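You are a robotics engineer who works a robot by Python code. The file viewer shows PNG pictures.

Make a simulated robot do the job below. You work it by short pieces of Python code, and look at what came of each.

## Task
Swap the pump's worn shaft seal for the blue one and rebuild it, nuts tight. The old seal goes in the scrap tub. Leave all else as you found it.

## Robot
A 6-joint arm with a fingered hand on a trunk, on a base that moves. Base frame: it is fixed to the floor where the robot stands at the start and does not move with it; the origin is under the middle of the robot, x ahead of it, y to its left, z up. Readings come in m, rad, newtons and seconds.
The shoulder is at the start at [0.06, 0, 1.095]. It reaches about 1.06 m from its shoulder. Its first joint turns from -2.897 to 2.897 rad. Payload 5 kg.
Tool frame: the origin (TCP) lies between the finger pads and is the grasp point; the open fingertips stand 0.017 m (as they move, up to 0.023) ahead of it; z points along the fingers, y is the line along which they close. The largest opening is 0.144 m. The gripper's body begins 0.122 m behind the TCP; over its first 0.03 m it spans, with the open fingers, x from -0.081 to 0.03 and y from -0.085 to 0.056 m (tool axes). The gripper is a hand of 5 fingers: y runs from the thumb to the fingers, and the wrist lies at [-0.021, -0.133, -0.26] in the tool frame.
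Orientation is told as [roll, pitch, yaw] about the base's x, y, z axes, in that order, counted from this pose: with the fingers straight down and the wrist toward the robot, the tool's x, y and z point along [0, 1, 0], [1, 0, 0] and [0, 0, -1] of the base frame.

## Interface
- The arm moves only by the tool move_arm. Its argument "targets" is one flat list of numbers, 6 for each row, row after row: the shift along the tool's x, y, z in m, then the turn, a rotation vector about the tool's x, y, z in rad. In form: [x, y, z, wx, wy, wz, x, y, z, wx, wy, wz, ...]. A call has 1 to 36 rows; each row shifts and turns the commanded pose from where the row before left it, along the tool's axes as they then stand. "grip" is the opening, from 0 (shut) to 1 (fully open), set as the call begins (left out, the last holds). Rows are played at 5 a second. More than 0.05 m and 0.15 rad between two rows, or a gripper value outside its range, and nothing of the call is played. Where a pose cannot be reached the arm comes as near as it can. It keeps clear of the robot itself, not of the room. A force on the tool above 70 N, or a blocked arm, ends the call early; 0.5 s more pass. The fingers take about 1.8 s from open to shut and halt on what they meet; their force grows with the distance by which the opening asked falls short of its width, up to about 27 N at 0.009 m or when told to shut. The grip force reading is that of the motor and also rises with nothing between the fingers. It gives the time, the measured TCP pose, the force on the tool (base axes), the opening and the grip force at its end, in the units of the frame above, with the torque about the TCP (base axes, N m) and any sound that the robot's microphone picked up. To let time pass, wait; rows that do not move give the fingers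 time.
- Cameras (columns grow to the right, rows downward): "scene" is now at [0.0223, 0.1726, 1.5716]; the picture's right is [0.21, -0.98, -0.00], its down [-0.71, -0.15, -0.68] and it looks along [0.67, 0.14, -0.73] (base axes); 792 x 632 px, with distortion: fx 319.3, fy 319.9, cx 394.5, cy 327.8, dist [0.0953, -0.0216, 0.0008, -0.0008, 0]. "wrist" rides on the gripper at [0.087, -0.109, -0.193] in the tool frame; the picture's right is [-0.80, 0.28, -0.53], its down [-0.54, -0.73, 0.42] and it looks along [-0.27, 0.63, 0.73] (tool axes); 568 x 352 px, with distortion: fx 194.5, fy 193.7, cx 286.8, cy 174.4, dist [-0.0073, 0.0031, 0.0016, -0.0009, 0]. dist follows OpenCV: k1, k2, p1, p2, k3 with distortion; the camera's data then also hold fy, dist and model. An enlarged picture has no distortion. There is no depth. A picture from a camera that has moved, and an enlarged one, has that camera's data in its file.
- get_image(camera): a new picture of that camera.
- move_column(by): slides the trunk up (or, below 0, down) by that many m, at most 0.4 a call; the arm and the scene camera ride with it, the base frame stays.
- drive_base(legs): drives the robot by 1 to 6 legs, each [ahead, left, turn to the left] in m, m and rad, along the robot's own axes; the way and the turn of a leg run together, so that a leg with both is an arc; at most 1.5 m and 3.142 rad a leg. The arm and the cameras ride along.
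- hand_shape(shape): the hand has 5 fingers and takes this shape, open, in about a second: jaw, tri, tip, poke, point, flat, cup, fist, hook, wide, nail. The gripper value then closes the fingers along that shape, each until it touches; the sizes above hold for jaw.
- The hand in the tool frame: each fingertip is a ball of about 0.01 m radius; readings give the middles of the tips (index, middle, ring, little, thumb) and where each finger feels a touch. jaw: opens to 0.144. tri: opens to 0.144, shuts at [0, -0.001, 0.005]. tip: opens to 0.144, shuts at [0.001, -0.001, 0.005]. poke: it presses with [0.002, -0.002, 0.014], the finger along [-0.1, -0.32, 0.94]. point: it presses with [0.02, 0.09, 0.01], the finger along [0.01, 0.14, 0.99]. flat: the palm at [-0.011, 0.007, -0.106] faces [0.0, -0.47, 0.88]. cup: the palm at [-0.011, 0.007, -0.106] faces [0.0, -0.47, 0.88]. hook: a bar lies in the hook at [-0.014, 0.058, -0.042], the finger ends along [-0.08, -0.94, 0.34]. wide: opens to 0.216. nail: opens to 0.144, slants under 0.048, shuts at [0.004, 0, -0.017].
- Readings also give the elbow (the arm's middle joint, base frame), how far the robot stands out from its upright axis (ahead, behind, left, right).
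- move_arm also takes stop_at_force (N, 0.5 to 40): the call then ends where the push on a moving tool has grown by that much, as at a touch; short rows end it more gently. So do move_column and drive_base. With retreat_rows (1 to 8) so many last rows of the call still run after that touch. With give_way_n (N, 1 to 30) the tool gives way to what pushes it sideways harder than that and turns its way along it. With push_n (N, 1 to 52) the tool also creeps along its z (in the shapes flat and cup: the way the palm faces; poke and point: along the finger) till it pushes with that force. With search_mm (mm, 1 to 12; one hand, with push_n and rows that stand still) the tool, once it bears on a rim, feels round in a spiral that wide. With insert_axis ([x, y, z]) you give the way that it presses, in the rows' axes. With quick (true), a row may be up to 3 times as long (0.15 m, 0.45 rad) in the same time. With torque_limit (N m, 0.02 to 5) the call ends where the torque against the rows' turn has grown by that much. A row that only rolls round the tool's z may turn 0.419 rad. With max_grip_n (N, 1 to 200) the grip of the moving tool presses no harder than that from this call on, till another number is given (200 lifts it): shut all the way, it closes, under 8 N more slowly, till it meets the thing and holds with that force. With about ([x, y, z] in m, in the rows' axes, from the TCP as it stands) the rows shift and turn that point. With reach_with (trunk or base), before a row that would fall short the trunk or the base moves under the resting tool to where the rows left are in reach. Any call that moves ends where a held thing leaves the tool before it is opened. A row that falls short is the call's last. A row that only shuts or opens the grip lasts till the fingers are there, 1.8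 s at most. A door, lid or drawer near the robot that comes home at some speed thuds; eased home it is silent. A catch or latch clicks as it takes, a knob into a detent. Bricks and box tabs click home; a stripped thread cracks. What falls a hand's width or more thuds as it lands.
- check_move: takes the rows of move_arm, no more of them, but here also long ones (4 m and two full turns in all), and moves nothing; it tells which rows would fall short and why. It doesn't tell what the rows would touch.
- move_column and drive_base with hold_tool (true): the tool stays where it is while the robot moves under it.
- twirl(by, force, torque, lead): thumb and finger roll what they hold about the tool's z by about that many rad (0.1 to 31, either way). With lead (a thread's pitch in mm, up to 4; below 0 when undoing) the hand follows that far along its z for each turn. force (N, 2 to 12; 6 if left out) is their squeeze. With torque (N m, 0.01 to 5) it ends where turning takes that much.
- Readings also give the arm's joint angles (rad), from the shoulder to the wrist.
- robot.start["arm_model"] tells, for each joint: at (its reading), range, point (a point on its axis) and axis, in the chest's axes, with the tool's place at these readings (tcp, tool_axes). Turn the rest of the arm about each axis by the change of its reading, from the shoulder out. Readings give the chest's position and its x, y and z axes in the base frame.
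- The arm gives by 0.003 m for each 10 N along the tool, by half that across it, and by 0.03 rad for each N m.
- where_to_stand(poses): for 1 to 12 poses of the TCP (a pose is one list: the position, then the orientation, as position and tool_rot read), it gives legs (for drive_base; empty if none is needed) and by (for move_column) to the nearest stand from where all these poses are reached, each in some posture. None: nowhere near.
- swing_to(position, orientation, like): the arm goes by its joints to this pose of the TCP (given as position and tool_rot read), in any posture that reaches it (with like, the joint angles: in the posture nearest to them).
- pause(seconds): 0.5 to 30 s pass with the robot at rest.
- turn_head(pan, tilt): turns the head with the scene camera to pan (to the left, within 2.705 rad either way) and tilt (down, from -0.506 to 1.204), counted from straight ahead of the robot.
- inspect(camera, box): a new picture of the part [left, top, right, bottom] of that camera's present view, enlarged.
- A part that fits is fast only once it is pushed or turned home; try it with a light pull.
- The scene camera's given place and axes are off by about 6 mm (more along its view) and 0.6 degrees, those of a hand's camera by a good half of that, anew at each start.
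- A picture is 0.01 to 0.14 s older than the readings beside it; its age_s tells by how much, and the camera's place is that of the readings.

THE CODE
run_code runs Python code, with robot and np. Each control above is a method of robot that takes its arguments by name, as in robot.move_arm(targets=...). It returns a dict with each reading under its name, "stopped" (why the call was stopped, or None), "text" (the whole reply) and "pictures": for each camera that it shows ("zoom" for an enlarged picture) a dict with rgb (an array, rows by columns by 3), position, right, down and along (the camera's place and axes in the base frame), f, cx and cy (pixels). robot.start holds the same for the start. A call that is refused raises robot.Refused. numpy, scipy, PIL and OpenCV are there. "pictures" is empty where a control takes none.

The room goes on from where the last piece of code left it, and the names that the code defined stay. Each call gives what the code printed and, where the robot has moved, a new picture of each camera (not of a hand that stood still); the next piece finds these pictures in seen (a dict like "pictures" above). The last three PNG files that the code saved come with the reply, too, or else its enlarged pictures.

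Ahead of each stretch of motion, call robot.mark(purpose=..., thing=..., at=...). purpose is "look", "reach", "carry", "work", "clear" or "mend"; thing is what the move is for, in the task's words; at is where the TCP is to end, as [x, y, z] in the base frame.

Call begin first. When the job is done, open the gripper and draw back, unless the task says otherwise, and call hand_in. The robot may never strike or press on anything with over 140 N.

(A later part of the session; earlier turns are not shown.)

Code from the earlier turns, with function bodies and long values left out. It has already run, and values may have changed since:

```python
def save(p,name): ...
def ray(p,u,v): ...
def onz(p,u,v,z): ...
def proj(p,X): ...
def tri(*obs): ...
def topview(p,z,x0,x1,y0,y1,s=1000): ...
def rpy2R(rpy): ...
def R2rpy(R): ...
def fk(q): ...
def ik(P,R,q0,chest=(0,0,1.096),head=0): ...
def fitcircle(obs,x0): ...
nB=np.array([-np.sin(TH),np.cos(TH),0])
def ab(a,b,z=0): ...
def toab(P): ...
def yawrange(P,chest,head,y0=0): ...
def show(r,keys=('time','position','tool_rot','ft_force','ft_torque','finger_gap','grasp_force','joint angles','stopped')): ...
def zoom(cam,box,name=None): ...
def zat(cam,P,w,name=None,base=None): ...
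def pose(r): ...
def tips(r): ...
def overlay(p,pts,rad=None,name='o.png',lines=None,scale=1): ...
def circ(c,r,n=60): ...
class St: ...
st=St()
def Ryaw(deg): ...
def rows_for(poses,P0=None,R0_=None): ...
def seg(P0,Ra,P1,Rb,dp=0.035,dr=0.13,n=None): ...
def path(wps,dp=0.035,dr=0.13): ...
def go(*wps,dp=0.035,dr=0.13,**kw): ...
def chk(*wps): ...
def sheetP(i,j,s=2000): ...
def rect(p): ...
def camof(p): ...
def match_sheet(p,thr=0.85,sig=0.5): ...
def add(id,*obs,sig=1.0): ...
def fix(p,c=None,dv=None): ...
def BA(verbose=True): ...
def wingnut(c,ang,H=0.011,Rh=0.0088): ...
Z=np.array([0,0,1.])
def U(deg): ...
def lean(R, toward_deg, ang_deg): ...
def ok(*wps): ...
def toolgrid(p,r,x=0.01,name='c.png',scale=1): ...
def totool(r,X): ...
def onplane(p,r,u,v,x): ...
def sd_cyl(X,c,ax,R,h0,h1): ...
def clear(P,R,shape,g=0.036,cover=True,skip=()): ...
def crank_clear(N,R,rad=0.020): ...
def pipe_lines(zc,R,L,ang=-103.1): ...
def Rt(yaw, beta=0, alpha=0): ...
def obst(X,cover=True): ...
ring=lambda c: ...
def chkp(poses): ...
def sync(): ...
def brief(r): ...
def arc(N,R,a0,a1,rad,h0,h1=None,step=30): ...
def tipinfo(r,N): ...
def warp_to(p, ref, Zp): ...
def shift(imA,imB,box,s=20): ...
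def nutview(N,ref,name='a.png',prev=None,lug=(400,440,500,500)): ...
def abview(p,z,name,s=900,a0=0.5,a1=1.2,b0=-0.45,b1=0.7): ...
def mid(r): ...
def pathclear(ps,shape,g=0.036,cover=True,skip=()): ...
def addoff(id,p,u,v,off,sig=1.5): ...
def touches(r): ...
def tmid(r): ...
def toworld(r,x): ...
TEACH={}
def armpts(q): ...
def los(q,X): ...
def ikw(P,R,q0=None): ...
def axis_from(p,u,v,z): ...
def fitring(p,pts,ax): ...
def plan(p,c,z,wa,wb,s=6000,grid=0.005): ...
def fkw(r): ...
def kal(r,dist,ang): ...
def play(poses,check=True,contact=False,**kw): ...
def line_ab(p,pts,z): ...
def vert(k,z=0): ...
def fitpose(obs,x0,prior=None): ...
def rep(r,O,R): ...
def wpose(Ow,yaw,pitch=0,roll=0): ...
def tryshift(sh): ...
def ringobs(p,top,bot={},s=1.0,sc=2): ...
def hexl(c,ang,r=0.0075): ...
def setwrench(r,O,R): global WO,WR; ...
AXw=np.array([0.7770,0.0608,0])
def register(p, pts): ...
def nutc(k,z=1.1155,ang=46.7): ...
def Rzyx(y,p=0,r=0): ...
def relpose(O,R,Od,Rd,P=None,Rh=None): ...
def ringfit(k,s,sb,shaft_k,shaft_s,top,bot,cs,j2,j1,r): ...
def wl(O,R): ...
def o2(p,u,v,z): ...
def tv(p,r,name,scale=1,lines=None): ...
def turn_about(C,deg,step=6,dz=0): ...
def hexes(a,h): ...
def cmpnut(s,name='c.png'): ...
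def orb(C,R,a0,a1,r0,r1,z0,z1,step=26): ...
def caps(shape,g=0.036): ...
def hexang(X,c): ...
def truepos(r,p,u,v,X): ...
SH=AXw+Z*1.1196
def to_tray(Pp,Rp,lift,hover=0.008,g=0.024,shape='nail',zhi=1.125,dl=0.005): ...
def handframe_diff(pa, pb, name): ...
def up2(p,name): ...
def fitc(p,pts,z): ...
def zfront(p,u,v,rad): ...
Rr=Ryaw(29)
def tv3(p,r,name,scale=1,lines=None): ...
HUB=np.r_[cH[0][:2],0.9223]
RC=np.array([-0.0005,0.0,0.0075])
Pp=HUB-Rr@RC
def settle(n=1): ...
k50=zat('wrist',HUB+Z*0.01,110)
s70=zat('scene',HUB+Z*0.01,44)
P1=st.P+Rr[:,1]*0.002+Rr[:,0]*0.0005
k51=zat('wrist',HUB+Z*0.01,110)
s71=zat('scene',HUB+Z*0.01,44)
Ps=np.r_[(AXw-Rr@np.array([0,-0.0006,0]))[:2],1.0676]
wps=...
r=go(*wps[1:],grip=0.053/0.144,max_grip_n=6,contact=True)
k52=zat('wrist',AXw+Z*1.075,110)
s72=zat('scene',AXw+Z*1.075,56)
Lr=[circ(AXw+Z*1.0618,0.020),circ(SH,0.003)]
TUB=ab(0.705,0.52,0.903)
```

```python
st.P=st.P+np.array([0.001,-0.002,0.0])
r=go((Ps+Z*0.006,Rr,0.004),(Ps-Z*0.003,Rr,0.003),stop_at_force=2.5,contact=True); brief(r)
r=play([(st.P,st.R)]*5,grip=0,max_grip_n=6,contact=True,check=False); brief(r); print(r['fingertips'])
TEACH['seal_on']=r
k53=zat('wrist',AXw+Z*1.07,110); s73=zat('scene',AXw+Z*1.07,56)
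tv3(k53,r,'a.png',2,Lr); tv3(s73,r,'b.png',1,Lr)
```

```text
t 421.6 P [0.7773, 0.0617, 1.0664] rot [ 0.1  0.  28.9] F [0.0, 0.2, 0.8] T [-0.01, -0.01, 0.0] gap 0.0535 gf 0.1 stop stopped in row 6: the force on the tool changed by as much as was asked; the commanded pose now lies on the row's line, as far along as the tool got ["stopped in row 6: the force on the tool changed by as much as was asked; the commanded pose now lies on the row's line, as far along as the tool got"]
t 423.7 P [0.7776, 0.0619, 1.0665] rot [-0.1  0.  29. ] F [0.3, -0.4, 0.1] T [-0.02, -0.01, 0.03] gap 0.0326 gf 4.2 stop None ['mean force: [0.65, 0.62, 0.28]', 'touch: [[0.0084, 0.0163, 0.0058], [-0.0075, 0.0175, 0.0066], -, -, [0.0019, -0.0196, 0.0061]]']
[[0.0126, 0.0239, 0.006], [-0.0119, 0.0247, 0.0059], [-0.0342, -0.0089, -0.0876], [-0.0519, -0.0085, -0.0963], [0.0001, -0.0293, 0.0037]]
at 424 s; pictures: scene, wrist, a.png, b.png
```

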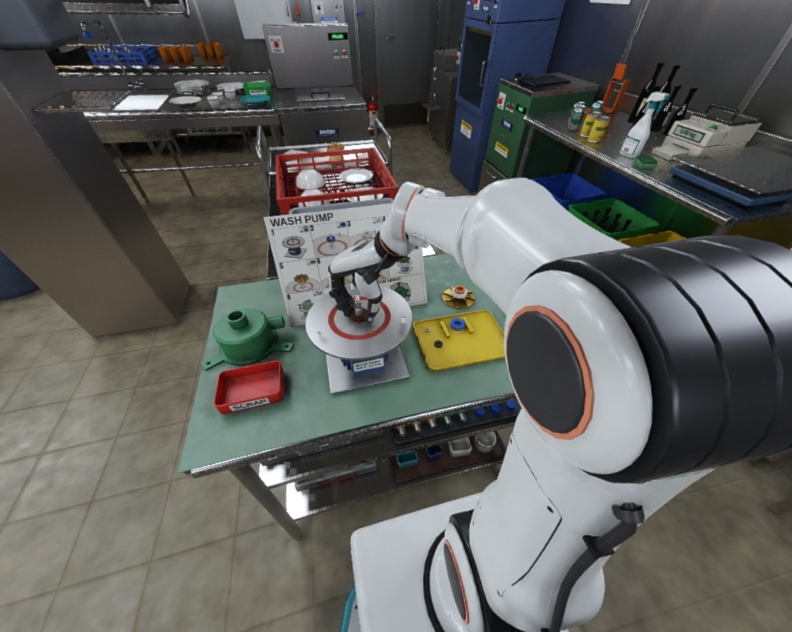

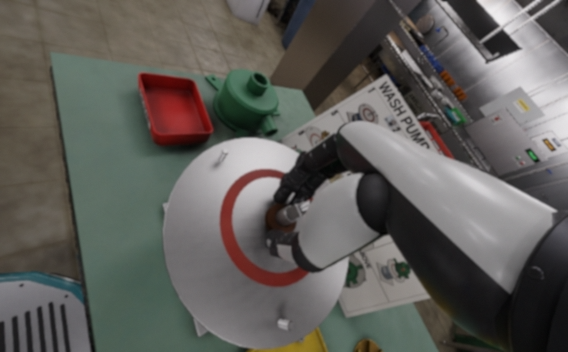

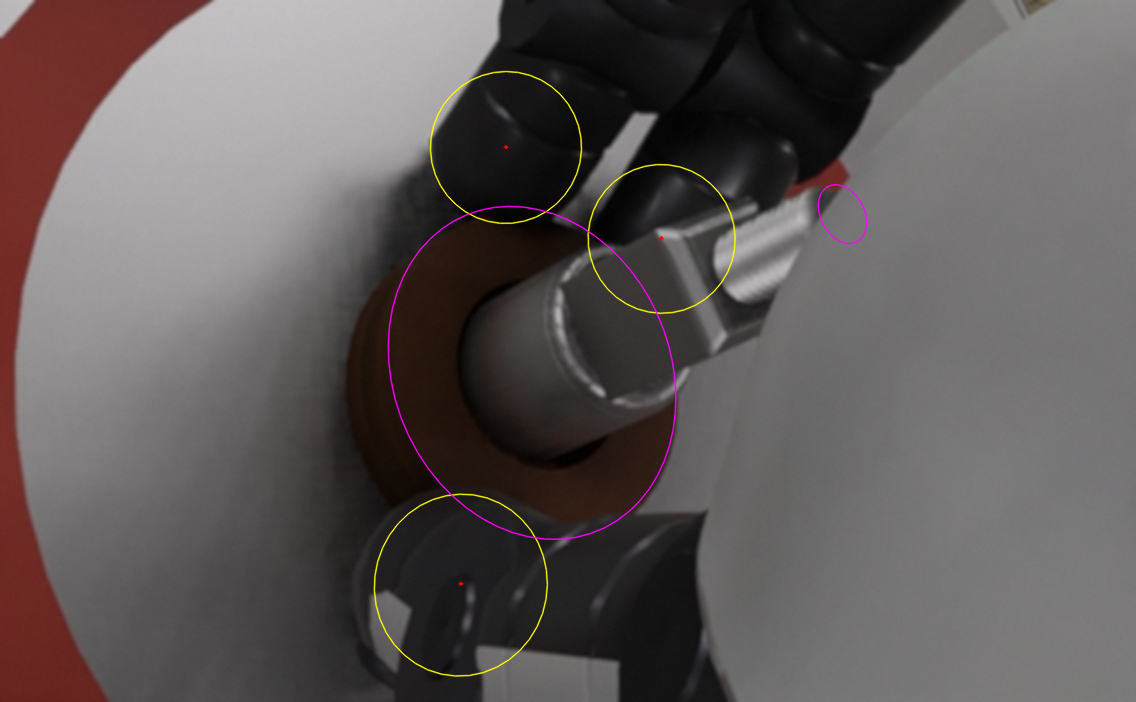

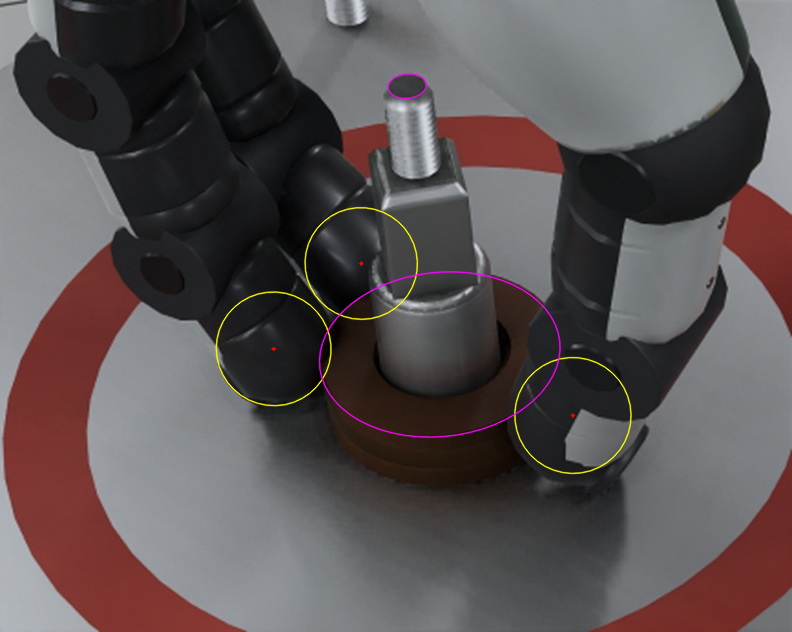

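```python
robot.mark(purpose='carry',thing='old seal',at=[float(x) for x in TUB+Z*0.022])
P0=st.P+np.array([0.0003,0.0003,0])
r=go((P0+Z*0.006,st.R,0.003),(P0+Z*0.080,st.R,0.008),contact=True); brief(r); print(r['fingertips'])
TEACH['seal_up']=r; SEAL_P=st.P.copy()
k54=zat('wrist',AXw+Z*1.125,110); s74=zat('scene',AXw+Z*1.10,76)
Lr=[circ(AXw+Z*1.1418,0.020),circ(SH,0.003)]
tv3(k54,r,'a.png',2,Lr); tv3(s74,r,'b.png',1,Lr)
s75=zat('scene',TUB+Z*0.02,90,'c.png')
```

```text
t 426.7 P [0.7775, 0.0633, 1.1503] rot [-0.1  0.  28.9] F [-0.8, 1.2, 0.2] T [-0.04, -0.03, 0.0] gap 0.0304 gf 4.4 stop None ['touch: [[0.0085, 0.0159, 0.0055], [-0.0082, 0.017, 0.006], -, -, [0.0013, -0.02, 0.0053]]']
[[0.0133, 0.022, 0.0056], [-0.0119, 0.0247, 0.0059], [-0.0348, -0.0076, -0.09], [-0.052, -0.0091, -0.0982], [0.0005, -0.0287, 0.0043]]
at 427 s; pictures: scene, wrist, a.png, b.png, c.png
```

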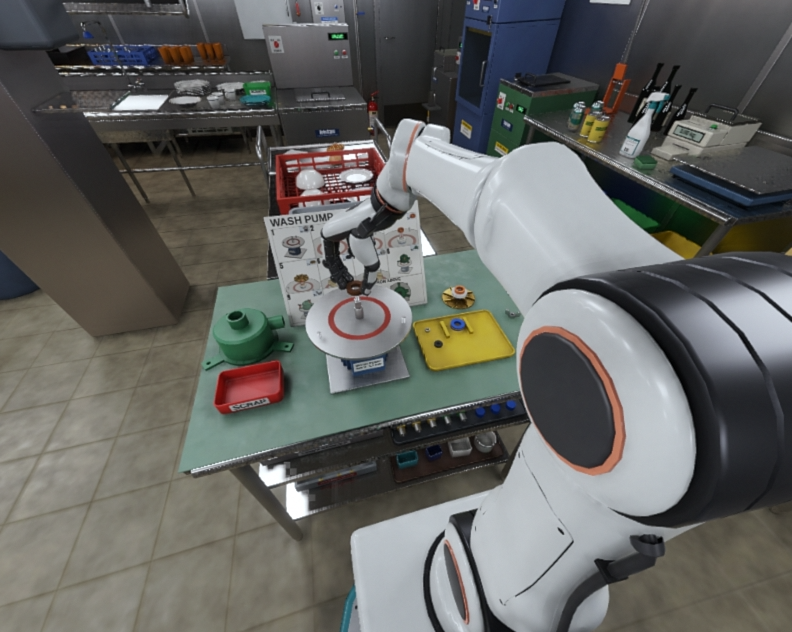

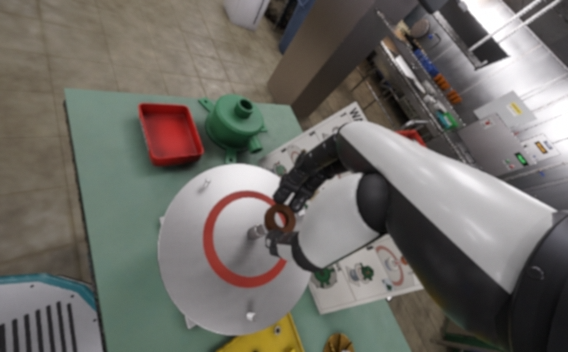

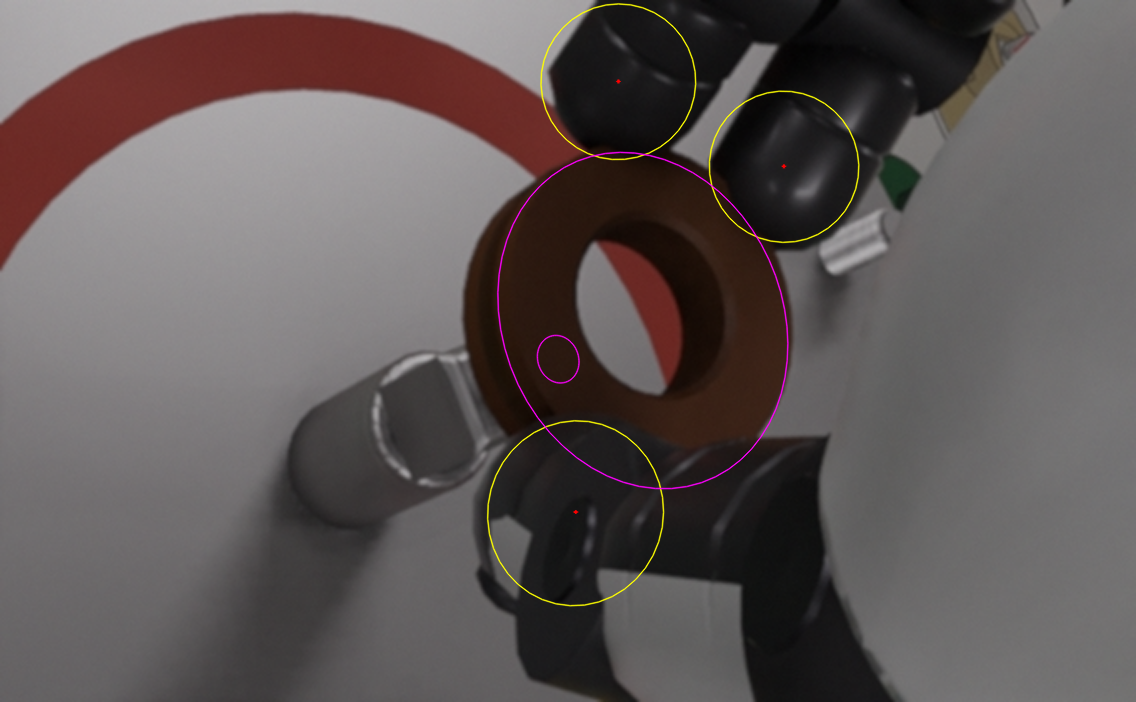

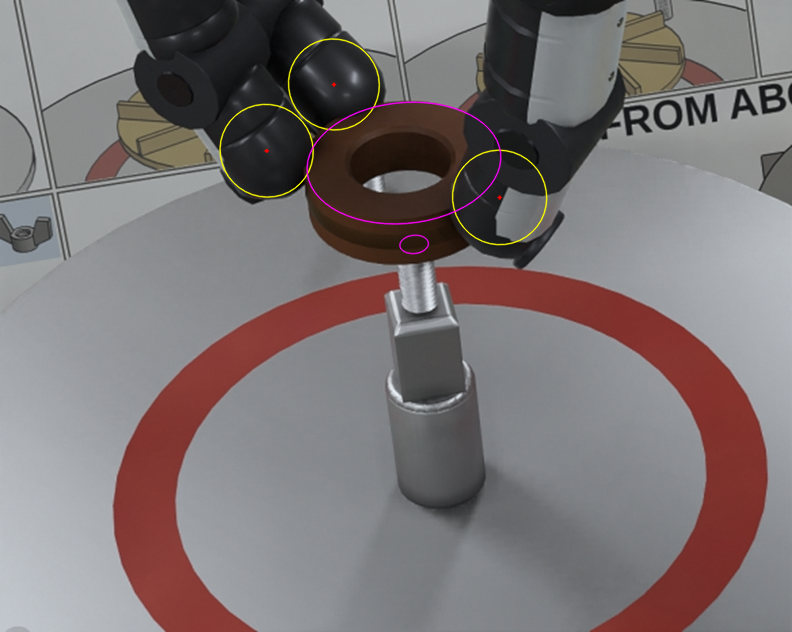

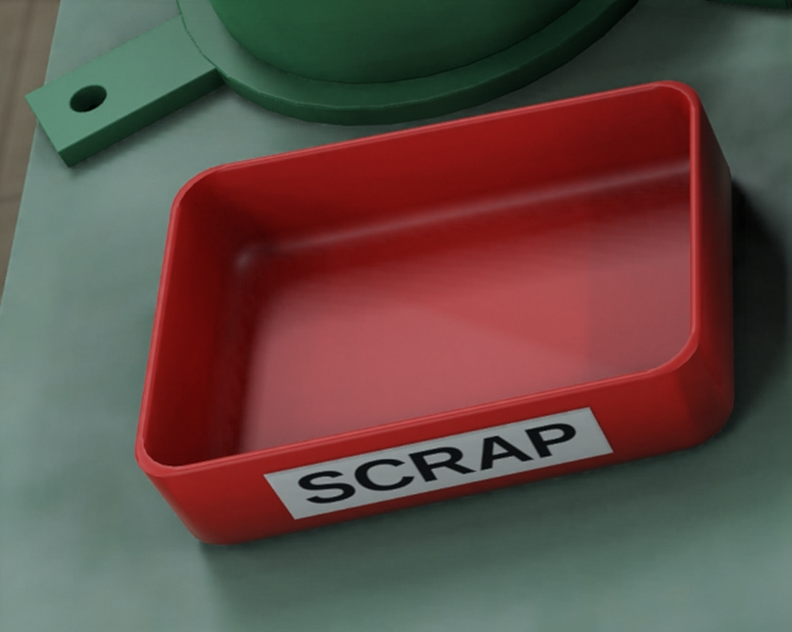

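```python
S=fix(s75)
print([toab(onz(S,u,v,0.8995)).round(3) for u,v in [(230,545),(690,448)]])
for z in (0.935,0.94,0.945): print(z,[toab(onz(S,u,v,z)).round(3) for u,v in [(430,122),(420,420),(155,320),(697,220)]])
```

```text
[array([0.662, 0.575]), array([0.661, 0.458])]
0.935 [array([0.762, 0.518]), array([0.663, 0.516]), array([0.713, 0.586]), array([0.709, 0.446])]
0.94 [array([0.758, 0.517]), array([0.659, 0.514]), array([0.709, 0.583]), array([0.705, 0.445])]
0.945 [array([0.753, 0.515]), array([0.655, 0.512]), array([0.705, 0.581]), array([0.701, 0.444])]
at 427 s; pictures: none, as the robot has not moved
```

```python
Rtb=Ryaw(70); Pt_=ab(0.709,0.519,0.9225)
wps=[(ab(0.738,0.27,1.15),Ryaw(34),0.02),(ab(0.715,0.47,1.13),Ryaw(60),0.035),(ab(0.709,0.519,1.05),Rtb,0.033),(Pt_+Z*0.045,Rtb,0.03),(Pt_+Z*0.012,Rtb,0.013)]
print(pathclear(path(wps),'tip',0.04,cover=False,skip=('table',)))
r=go(*wps,contact=True); brief(r)
if not r['stopped']:
    r=go((Pt_-Z*0.001,Rtb,0.004),stop_at_force=2,contact=True); brief(r)
    robot.mark(purpose='clear',thing='old seal',at=[float(x) for x in Pt_+Z*0.1])
    r=play([(st.P,st.R)]*2,grip=0.046/0.144,contact=True,check=False); brief(r)
s76=zat('scene',TUB+Z*0.02,90,'c.png'); k55=zat('wrist',TUB+Z*0.01,200,'a.png')
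```

```text
(0.074, 'plate')
t 430.5 P [0.8083, 0.3464, 0.9341] rot [ 0.1 -0.1 70. ] F [0.9, 0.3, 0.1] T [-0.02, -0.02, 0.02] gap 0.03 gf 4.6 stop None ['touch: [[0.0081, 0.0162, 0.0064], [-0.0078, 0.0168, 0.0061], -, -, [0.0006, -0.0199, 0.0073]]']
t 431.8 P [0.8089, 0.3448, 0.9228] rot [ 0.  -0.1 70. ] F [-0.5, 0.0, 1.4] T [-0.03, -0.03, -0.01] gap 0.0313 gf 3.6 stop None ['touch: [[0.0085, 0.0165, 0.0057], [-0.0081, 0.0167, 0.0062], -, -, [0.0009, -0.0206, 0.0055]]']
t 433.5 P [0.8092, 0.3447, 0.9224] rot [ 0.1 -0.1 70. ] F [1.3, 0.2, 0.0] T [-0.02, 0.02, 0.01] gap 0.0473 gf 0.0 stop None ['mean force: [-0.13, -0.38, 0.29]']
at 433 s; pictures: scene, wrist, c.png, a.png
```

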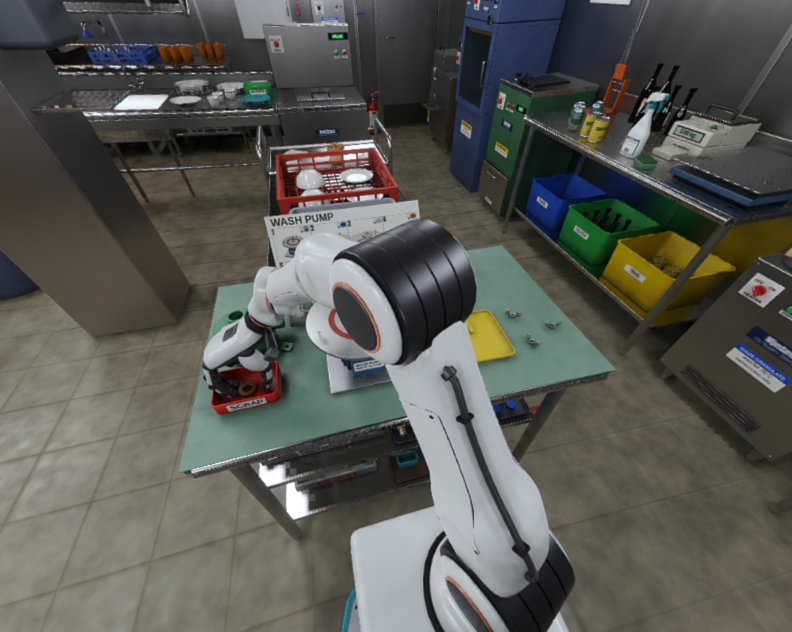

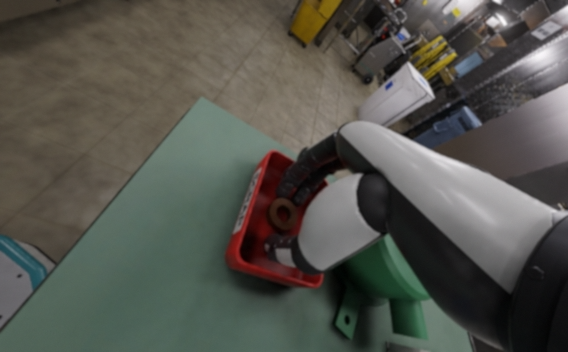

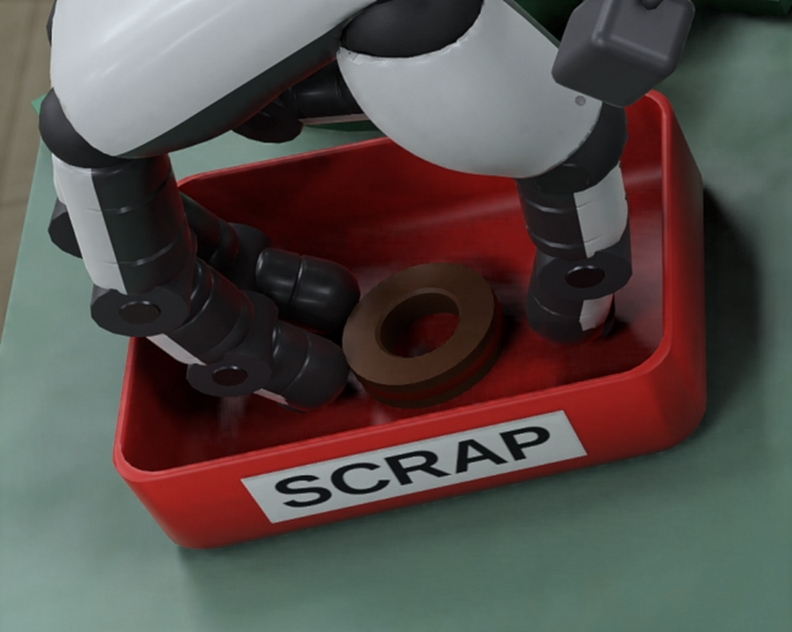

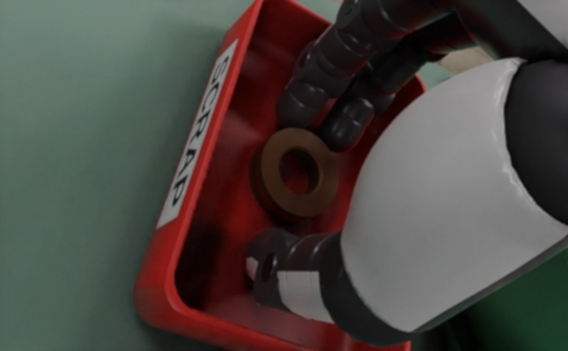

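```python
sW=zoom('scene',[490,295,575,363],'c.png')
Rb=Ryaw(-14); YB=0.033
def Pfing(a,h,b=-0.0472): return np.r_[(ab(a,b,0)-Rb[:,1]*YB)[:2],0.9044+h+0.0056]
Pb0=Pfing(0.8105,0.032)
robot.mark(purpose='reach',thing='blue seal',at=[float(x) for x in Pfing(0.800,0.012)])
wps=[(st.P+Z*0.04-nB*0.003,st.R,0.014),(ab(0.712,0.50,1.06),st.R,0.04),(ab(0.73,0.40,1.15),Ryaw(58),0.04),(ab(0.76,0.24,1.165),Ryaw(33),0.04),(ab(0.775,0.05,1.14),Ryaw(3),0.04),(ab(0.778,-0.04,1.04),Rb,0.04),(Pb0+Z*0.03,Rb,0.03),(Pb0,Rb,0.009)]
print(pathclear(path(wps)[3:],'tip',0.05,cover=False,skip=('table',)))
r=go(*wps,contact=True); brief(r); print(st.err,r['fingertips'])
BL=np.array([0.7502,-0.2248,0.9164])
k56=zat('wrist',BL+Z*0.005,120); s77=zat('scene',BL+Z*0.005,50)
Lr=[circ(BL,0.020)]
tv3(k56,r,'a.png',2,Lr); tv3(s77,r,'b.png',1,Lr)
```

```text
(0.0675, 'plate')
t 440.9 P [0.7459, -0.2208, 0.9438] rot [ -0.2   0.1 -14. ] F [0.3, 0.9, 0.5] T [0.02, 0.0, 0.05] gap 0.0455 gf 0.0 stop None []
[-0.0008  0.0009  0.0018] [[0.0123, 0.0329, 0.0062], [-0.0118, 0.0328, 0.0063], [-0.035, -0.0101, -0.0788], [-0.0524, -0.0121, -0.0875], [0.0001, -0.0351, 0.0037]]
at 441 s; pictures: scene, wrist, c.png, a.png, b.png
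```

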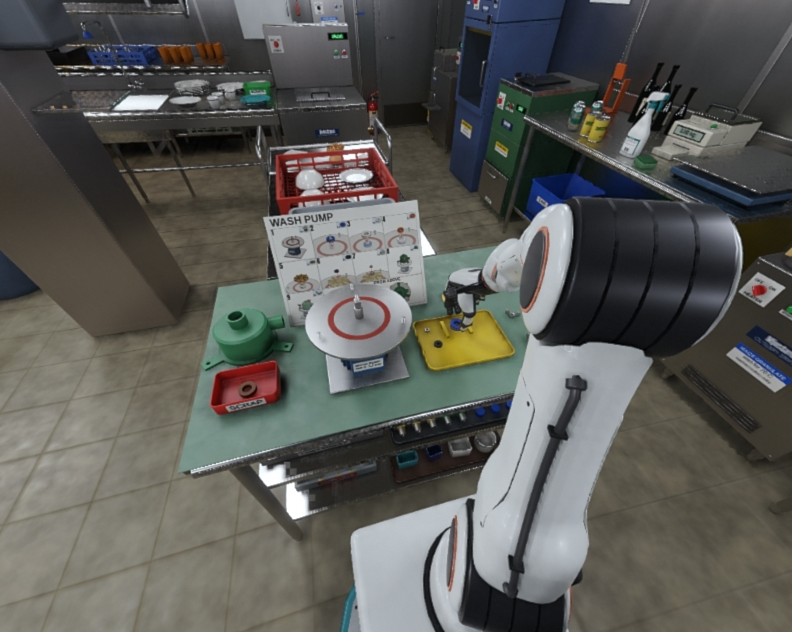

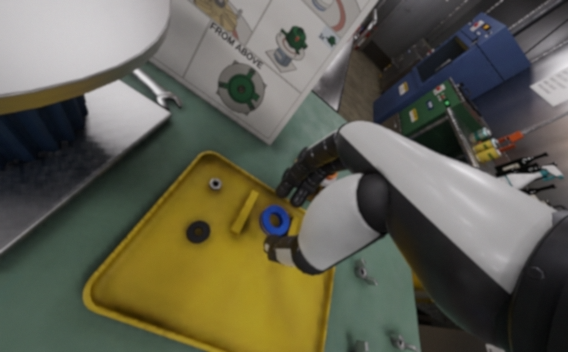

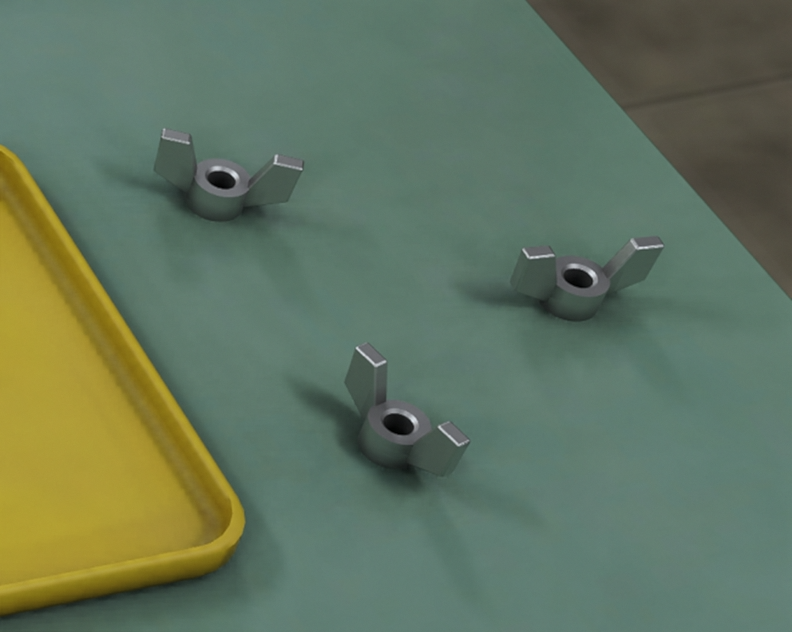

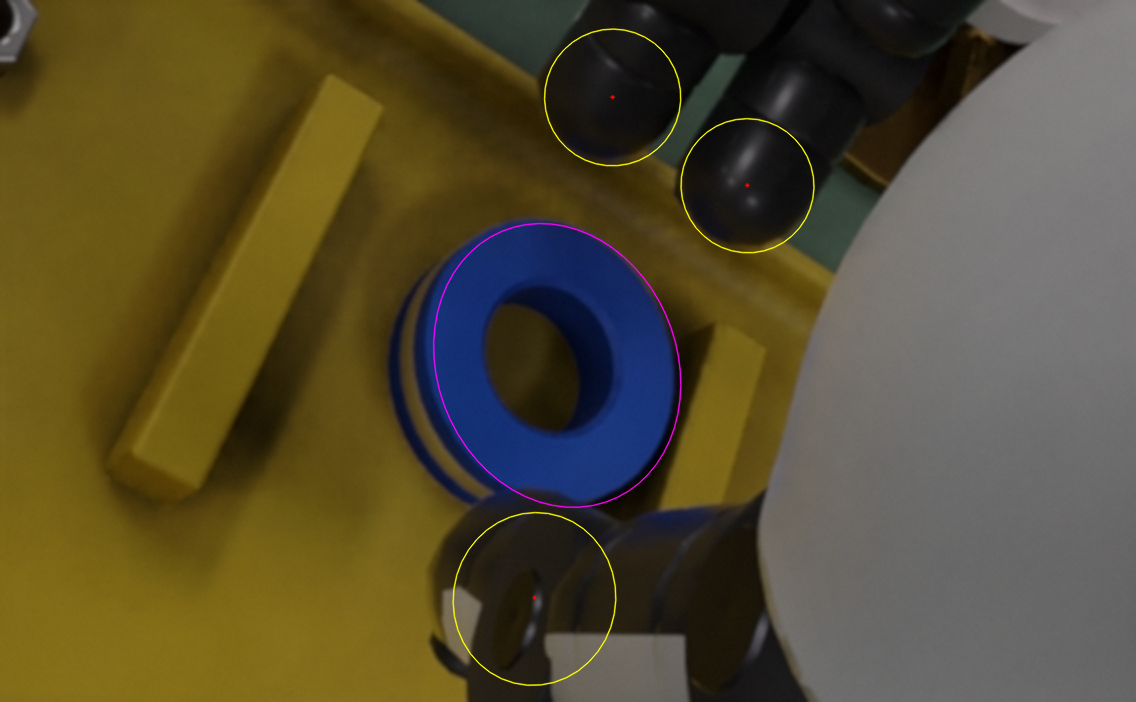

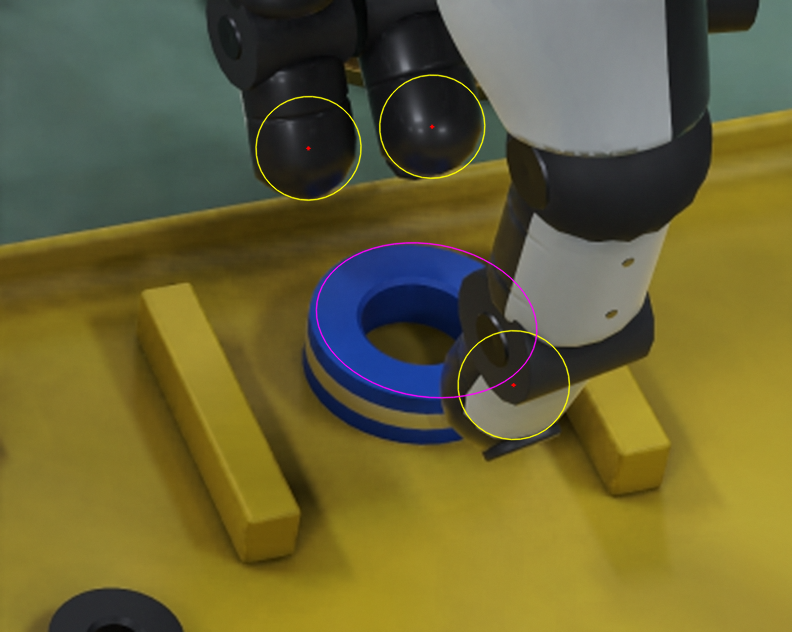

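```python
st.P=st.P+np.array([-0.0003,0.0003,0.001])
ps_=[(Pfing(0.8105,0.026),Rb),(Pfing(0.810,0.0205),Rb),(Pfing(0.8075,0.0170),Rb),(Pfing(0.8045,0.0150),Rb),(Pfing(0.8015,0.0135),Rb),(Pfing(0.799,0.0125),Rb),(Pfing(0.798,0.0105),Rb),(Pfing(0.798,0.009),Rb)]
r=play(ps_,stop_at_force=3,contact=True); brief(r)
k57=zat('wrist',BL+Z*0.005,120); s78=zat('scene',BL+Z*0.005,50)
tv3(k57,r,'a.png',2,Lr); tv3(s78,r,'b.png',1,Lr)
```

```text
t 443.3 P [0.7336, -0.2179, 0.9217] rot [ -0.2   0.1 -14. ] F [-0.5, 0.0, 0.5] T [-0.01, -0.02, -0.02] gap 0.0456 gf 0.0 stop stopped in row 8: the force on the tool changed by as much as was asked; the commanded pose now lies on the row's line, as far along as the tool got ["stopped in row 8: the force on the tool changed by as much as was asked; the commanded pose now lies on the row's line, as far along as the tool got"]
at 443 s; pictures: scene, wrist, a.png, b.png
```

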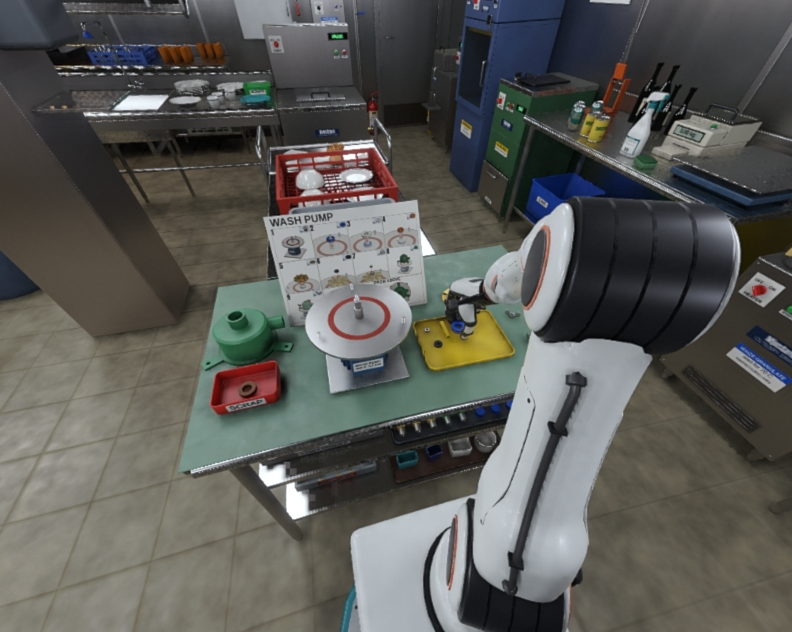

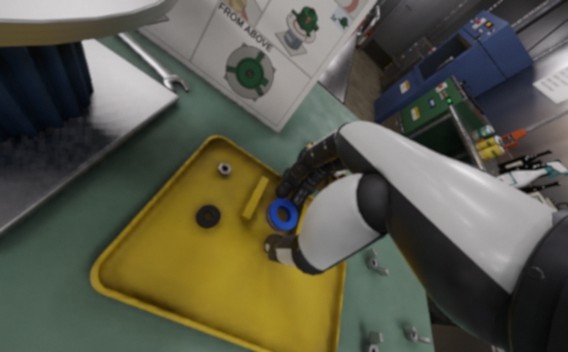

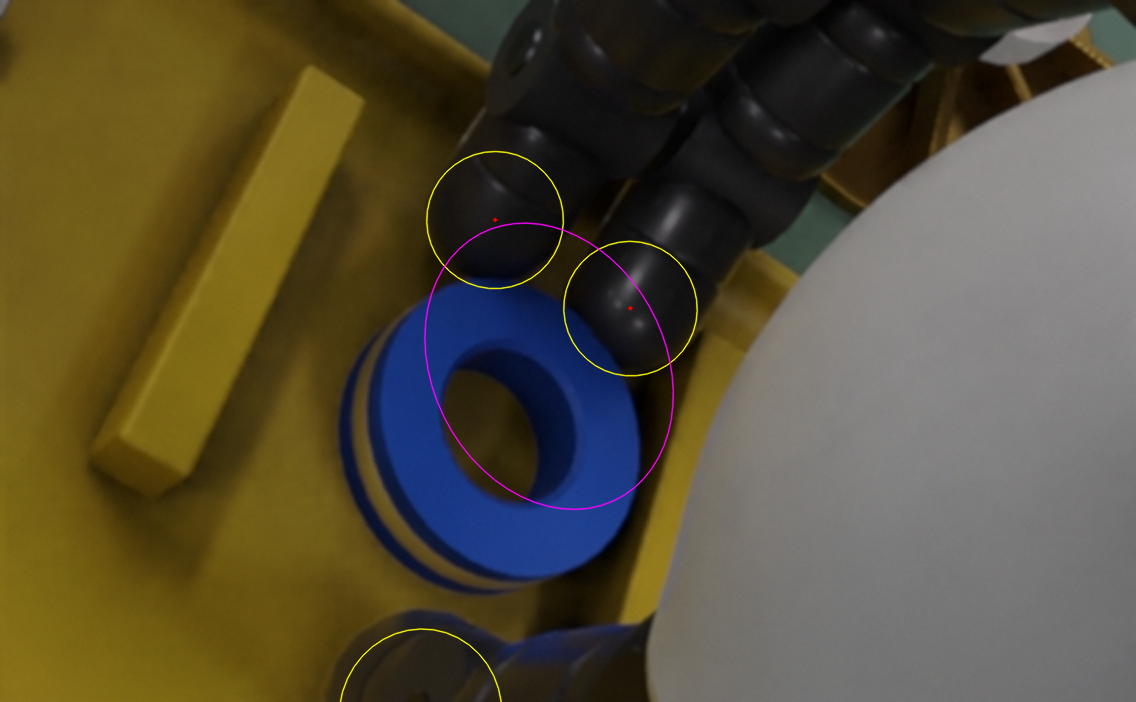

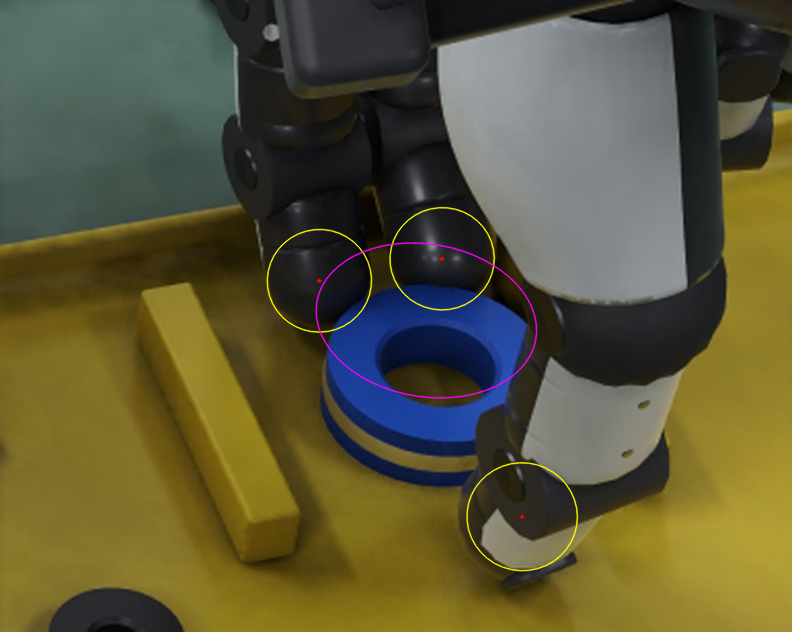

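```python
r=play([(st.P,st.R)]*5,grip=0,max_grip_n=6,contact=True,check=False); brief(r); print(r['fingertips'])
t=r.get('touch'); ok=t and t[0] and t[1] and t[4]
if ok:
    Ph=np.r_[(AXw-Rr@np.array([0.0003,-0.0014,0]))[:2],1.146]
    robot.mark(purpose='carry',thing='blue seal',at=[float(x) for x in np.r_[Ph[:2],1.067]])
    r=go((st.P+Z*0.006,st.R,0.003),(st.P+Z*0.03,st.R,0.012),contact=True); brief(r)
k58=zat('wrist',st.P,110); tv3(k58,r,'a.png',2)
```

```text
t 445.2 P [0.7344, -0.2181, 0.9212] rot [ -0.2   0.1 -14. ] F [0.4, -0.5, 0.5] T [0.0, 0.01, 0.03] gap 0.0315 gf 5.4 stop None ['mean force: [-0.01, -0.16, 0.59]', 'touch: [[0.0084, 0.0174, 0.0048], [-0.0068, 0.0174, 0.006], -, -, [0.0012, -0.0212, 0.0064]]']
[[0.012, 0.0254, 0.005], [-0.0121, 0.0249, 0.0056], [-0.036, -0.0084, -0.0893], [-0.0525, -0.0086, -0.0973], [0.0002, -0.0282, 0.0035]]
t 446.9 P [0.7343, -0.2177, 0.951] rot [ -0.2  -0.1 -14. ] F [0.7, 0.4, -0.7] T [-0.01, 0.0, 0.01] gap 0.0312 gf 5.5 stop None ['touch: [[0.0084, 0.0174, 0.0062], [-0.0085, 0.0161, 0.0064], -, -, [0.0011, -0.0187, 0.0057]]']
at 447 s; pictures: scene, wrist, a.png
```

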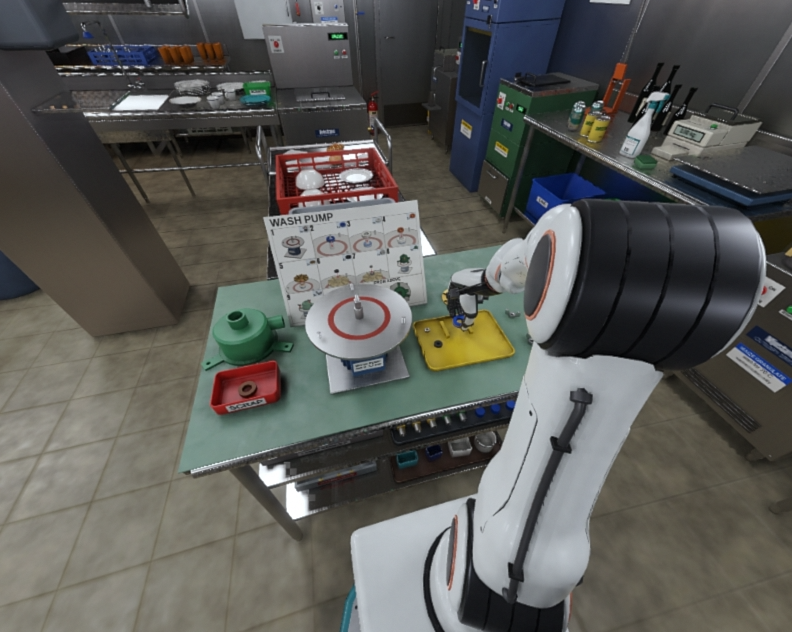

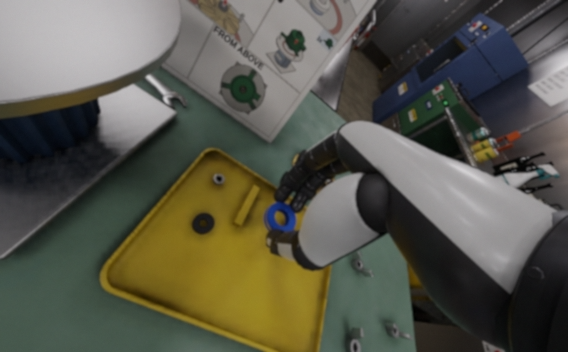

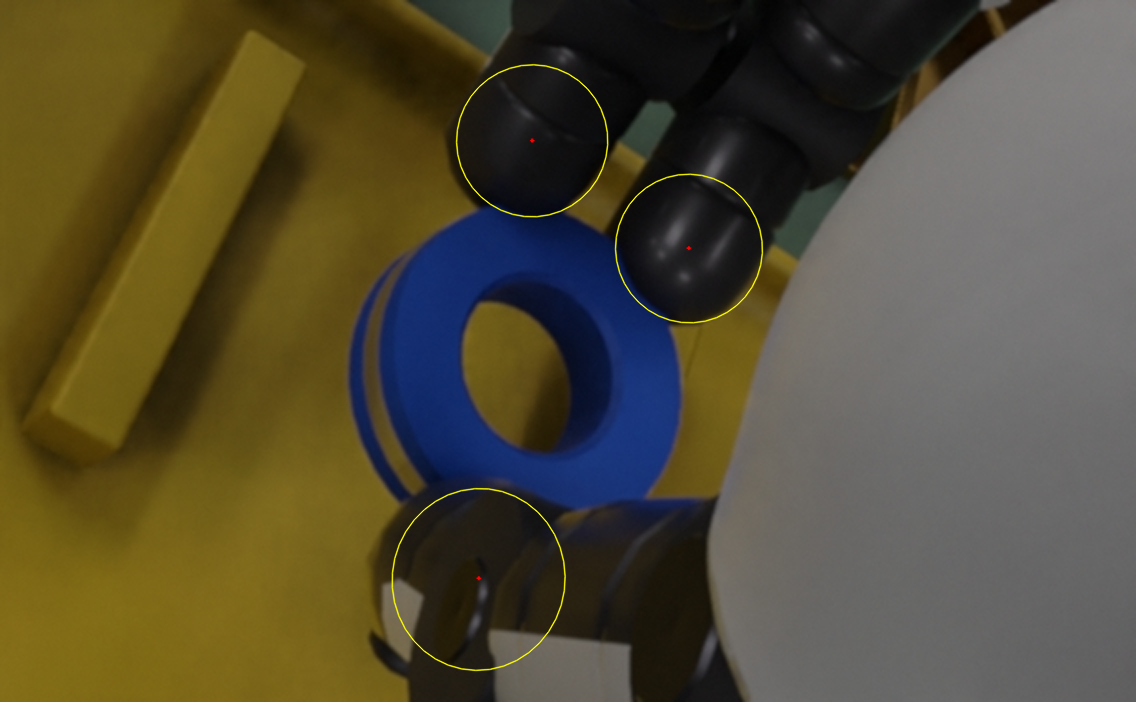

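```python
wps=[(ab(0.762,-0.035,1.05),Ryaw(-10),0.03),(ab(0.755,0.03,1.135),Ryaw(2),0.033),(Ph+Z*0.006-nB*0.03,Ryaw(26),0.033),(Ph,Rr,0.012),(np.r_[Ph[:2],1.132],Rr,0.006),(np.r_[Ph[:2],1.124],Rr,0.003)]
print(pathclear(path(wps),'tip',0.035,cover=False,skip=('table',)))
r=go(*wps,contact=True); brief(r); print(st.err)
k59=zat('wrist',AXw+Z*1.112,70); s79=zat('scene',AXw+Z*1.108,36)
Lr=[circ(AXw+Z*1.119,0.020),circ(AXw+Z*1.119,0.0113),circ(SH,0.003)]
tv3(k59,r,'a.png',2,Lr); tv3(s79,r,'b.png',1,Lr)
```

```text
(0.0589, 'plate')
t 452.4 P [0.7793, 0.0622, 1.1227] rot [ 0.   0.1 28.5] F [-1.3, -0.1, -0.8] T [0.04, -0.05, -0.01] gap 0.0321 gf 6.3 stop None ['touch: [[0.0081, 0.0184, 0.0055], [-0.0084, 0.0182, 0.006], -, -, [0.0001, -0.0188, 0.0057]]']
[ 0.0009  0.001  -0.0013]
at 452 s; pictures: scene, wrist, a.png, b.png
```

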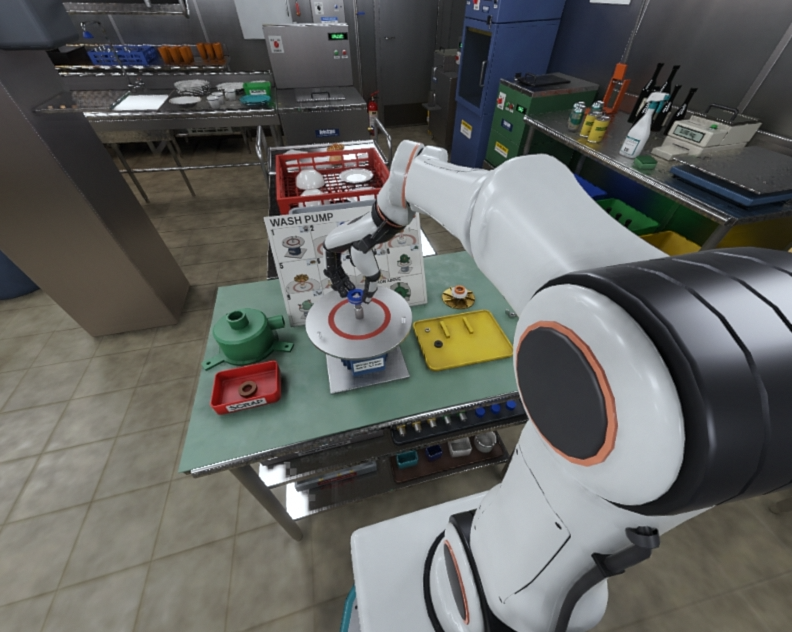

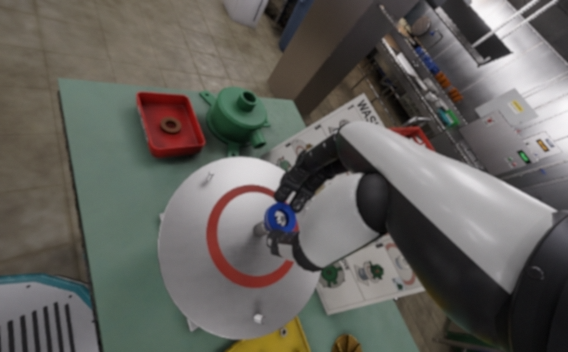

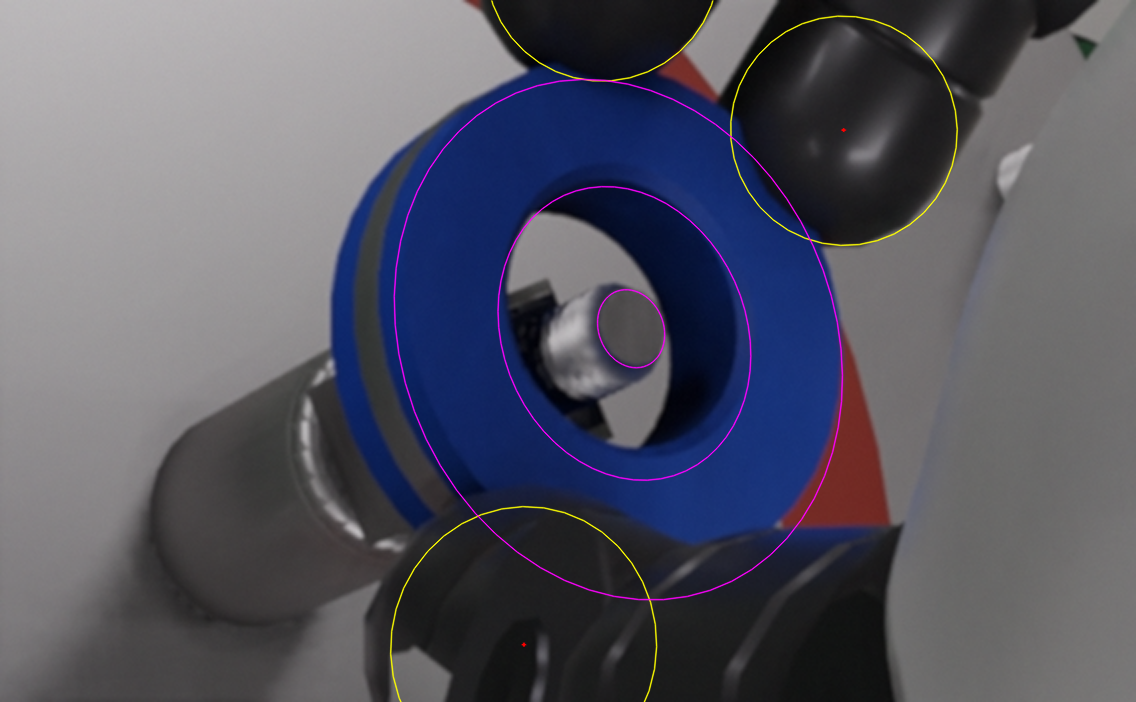

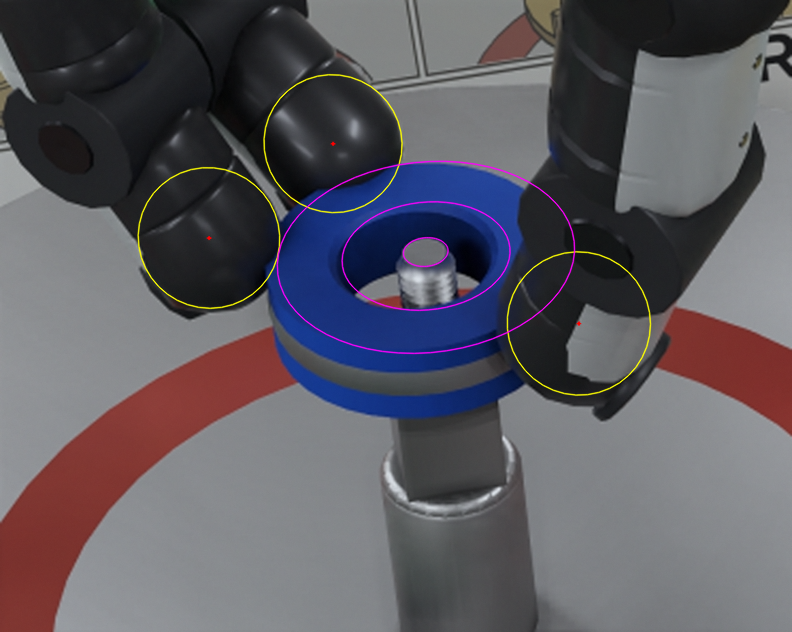

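```python
c,e=tri((fix(k59),620/2,306/2),(fix(s79),414,255)); print(c,e,c-AXw)
d=np.r_[(AXw-c)[:2],0]
P1=st.P+d
r=go((P1-Z*0.001,Rr,0.002),(np.r_[P1[:2],1.075],Rr,0.005),(np.r_[P1[:2],1.064],Rr,0.003),stop_at_force=2.5,contact=True); brief(r); print(st.err)
k60=zat('wrist',AXw+Z*1.07,110); s80=zat('scene',AXw+Z*1.07,56)
Lr=[circ(AXw+Z*1.0618,0.020),circ(SH,0.003)]
tv3(k60,r,'a.png',2,Lr); tv3(s80,r,'b.png',1,Lr)
```

```text
[0.7774 0.0624 1.1194] [0.0001, 0.0001] [0.0004 0.0016 1.1194]
t 453.8 P [0.7785, 0.061, 1.1154] rot [ 0.   0.1 28.5] F [-0.9, 0.1, 0.6] T [0.01, 0.02, -0.01] gap 0.0307 gf 6.3 stop stopped in row 4: the force on the tool changed by as much as was asked; the commanded pose now lies on the row's line, as far along as the tool got ['touch: [[0.0082, 0.0177, 0.0057], [-0.0086, 0.0171, 0.0057], -, -, [0.0005, -0.0193, 0.0049]]', "stopped in row 4: the force on the tool changed by as much as was asked; the commanded pose now lies on the row's line, as far along as the tool got"]
[0.0005 0.0014 0.0001]
at 454 s; pictures: scene, wrist, a.png, b.png
```

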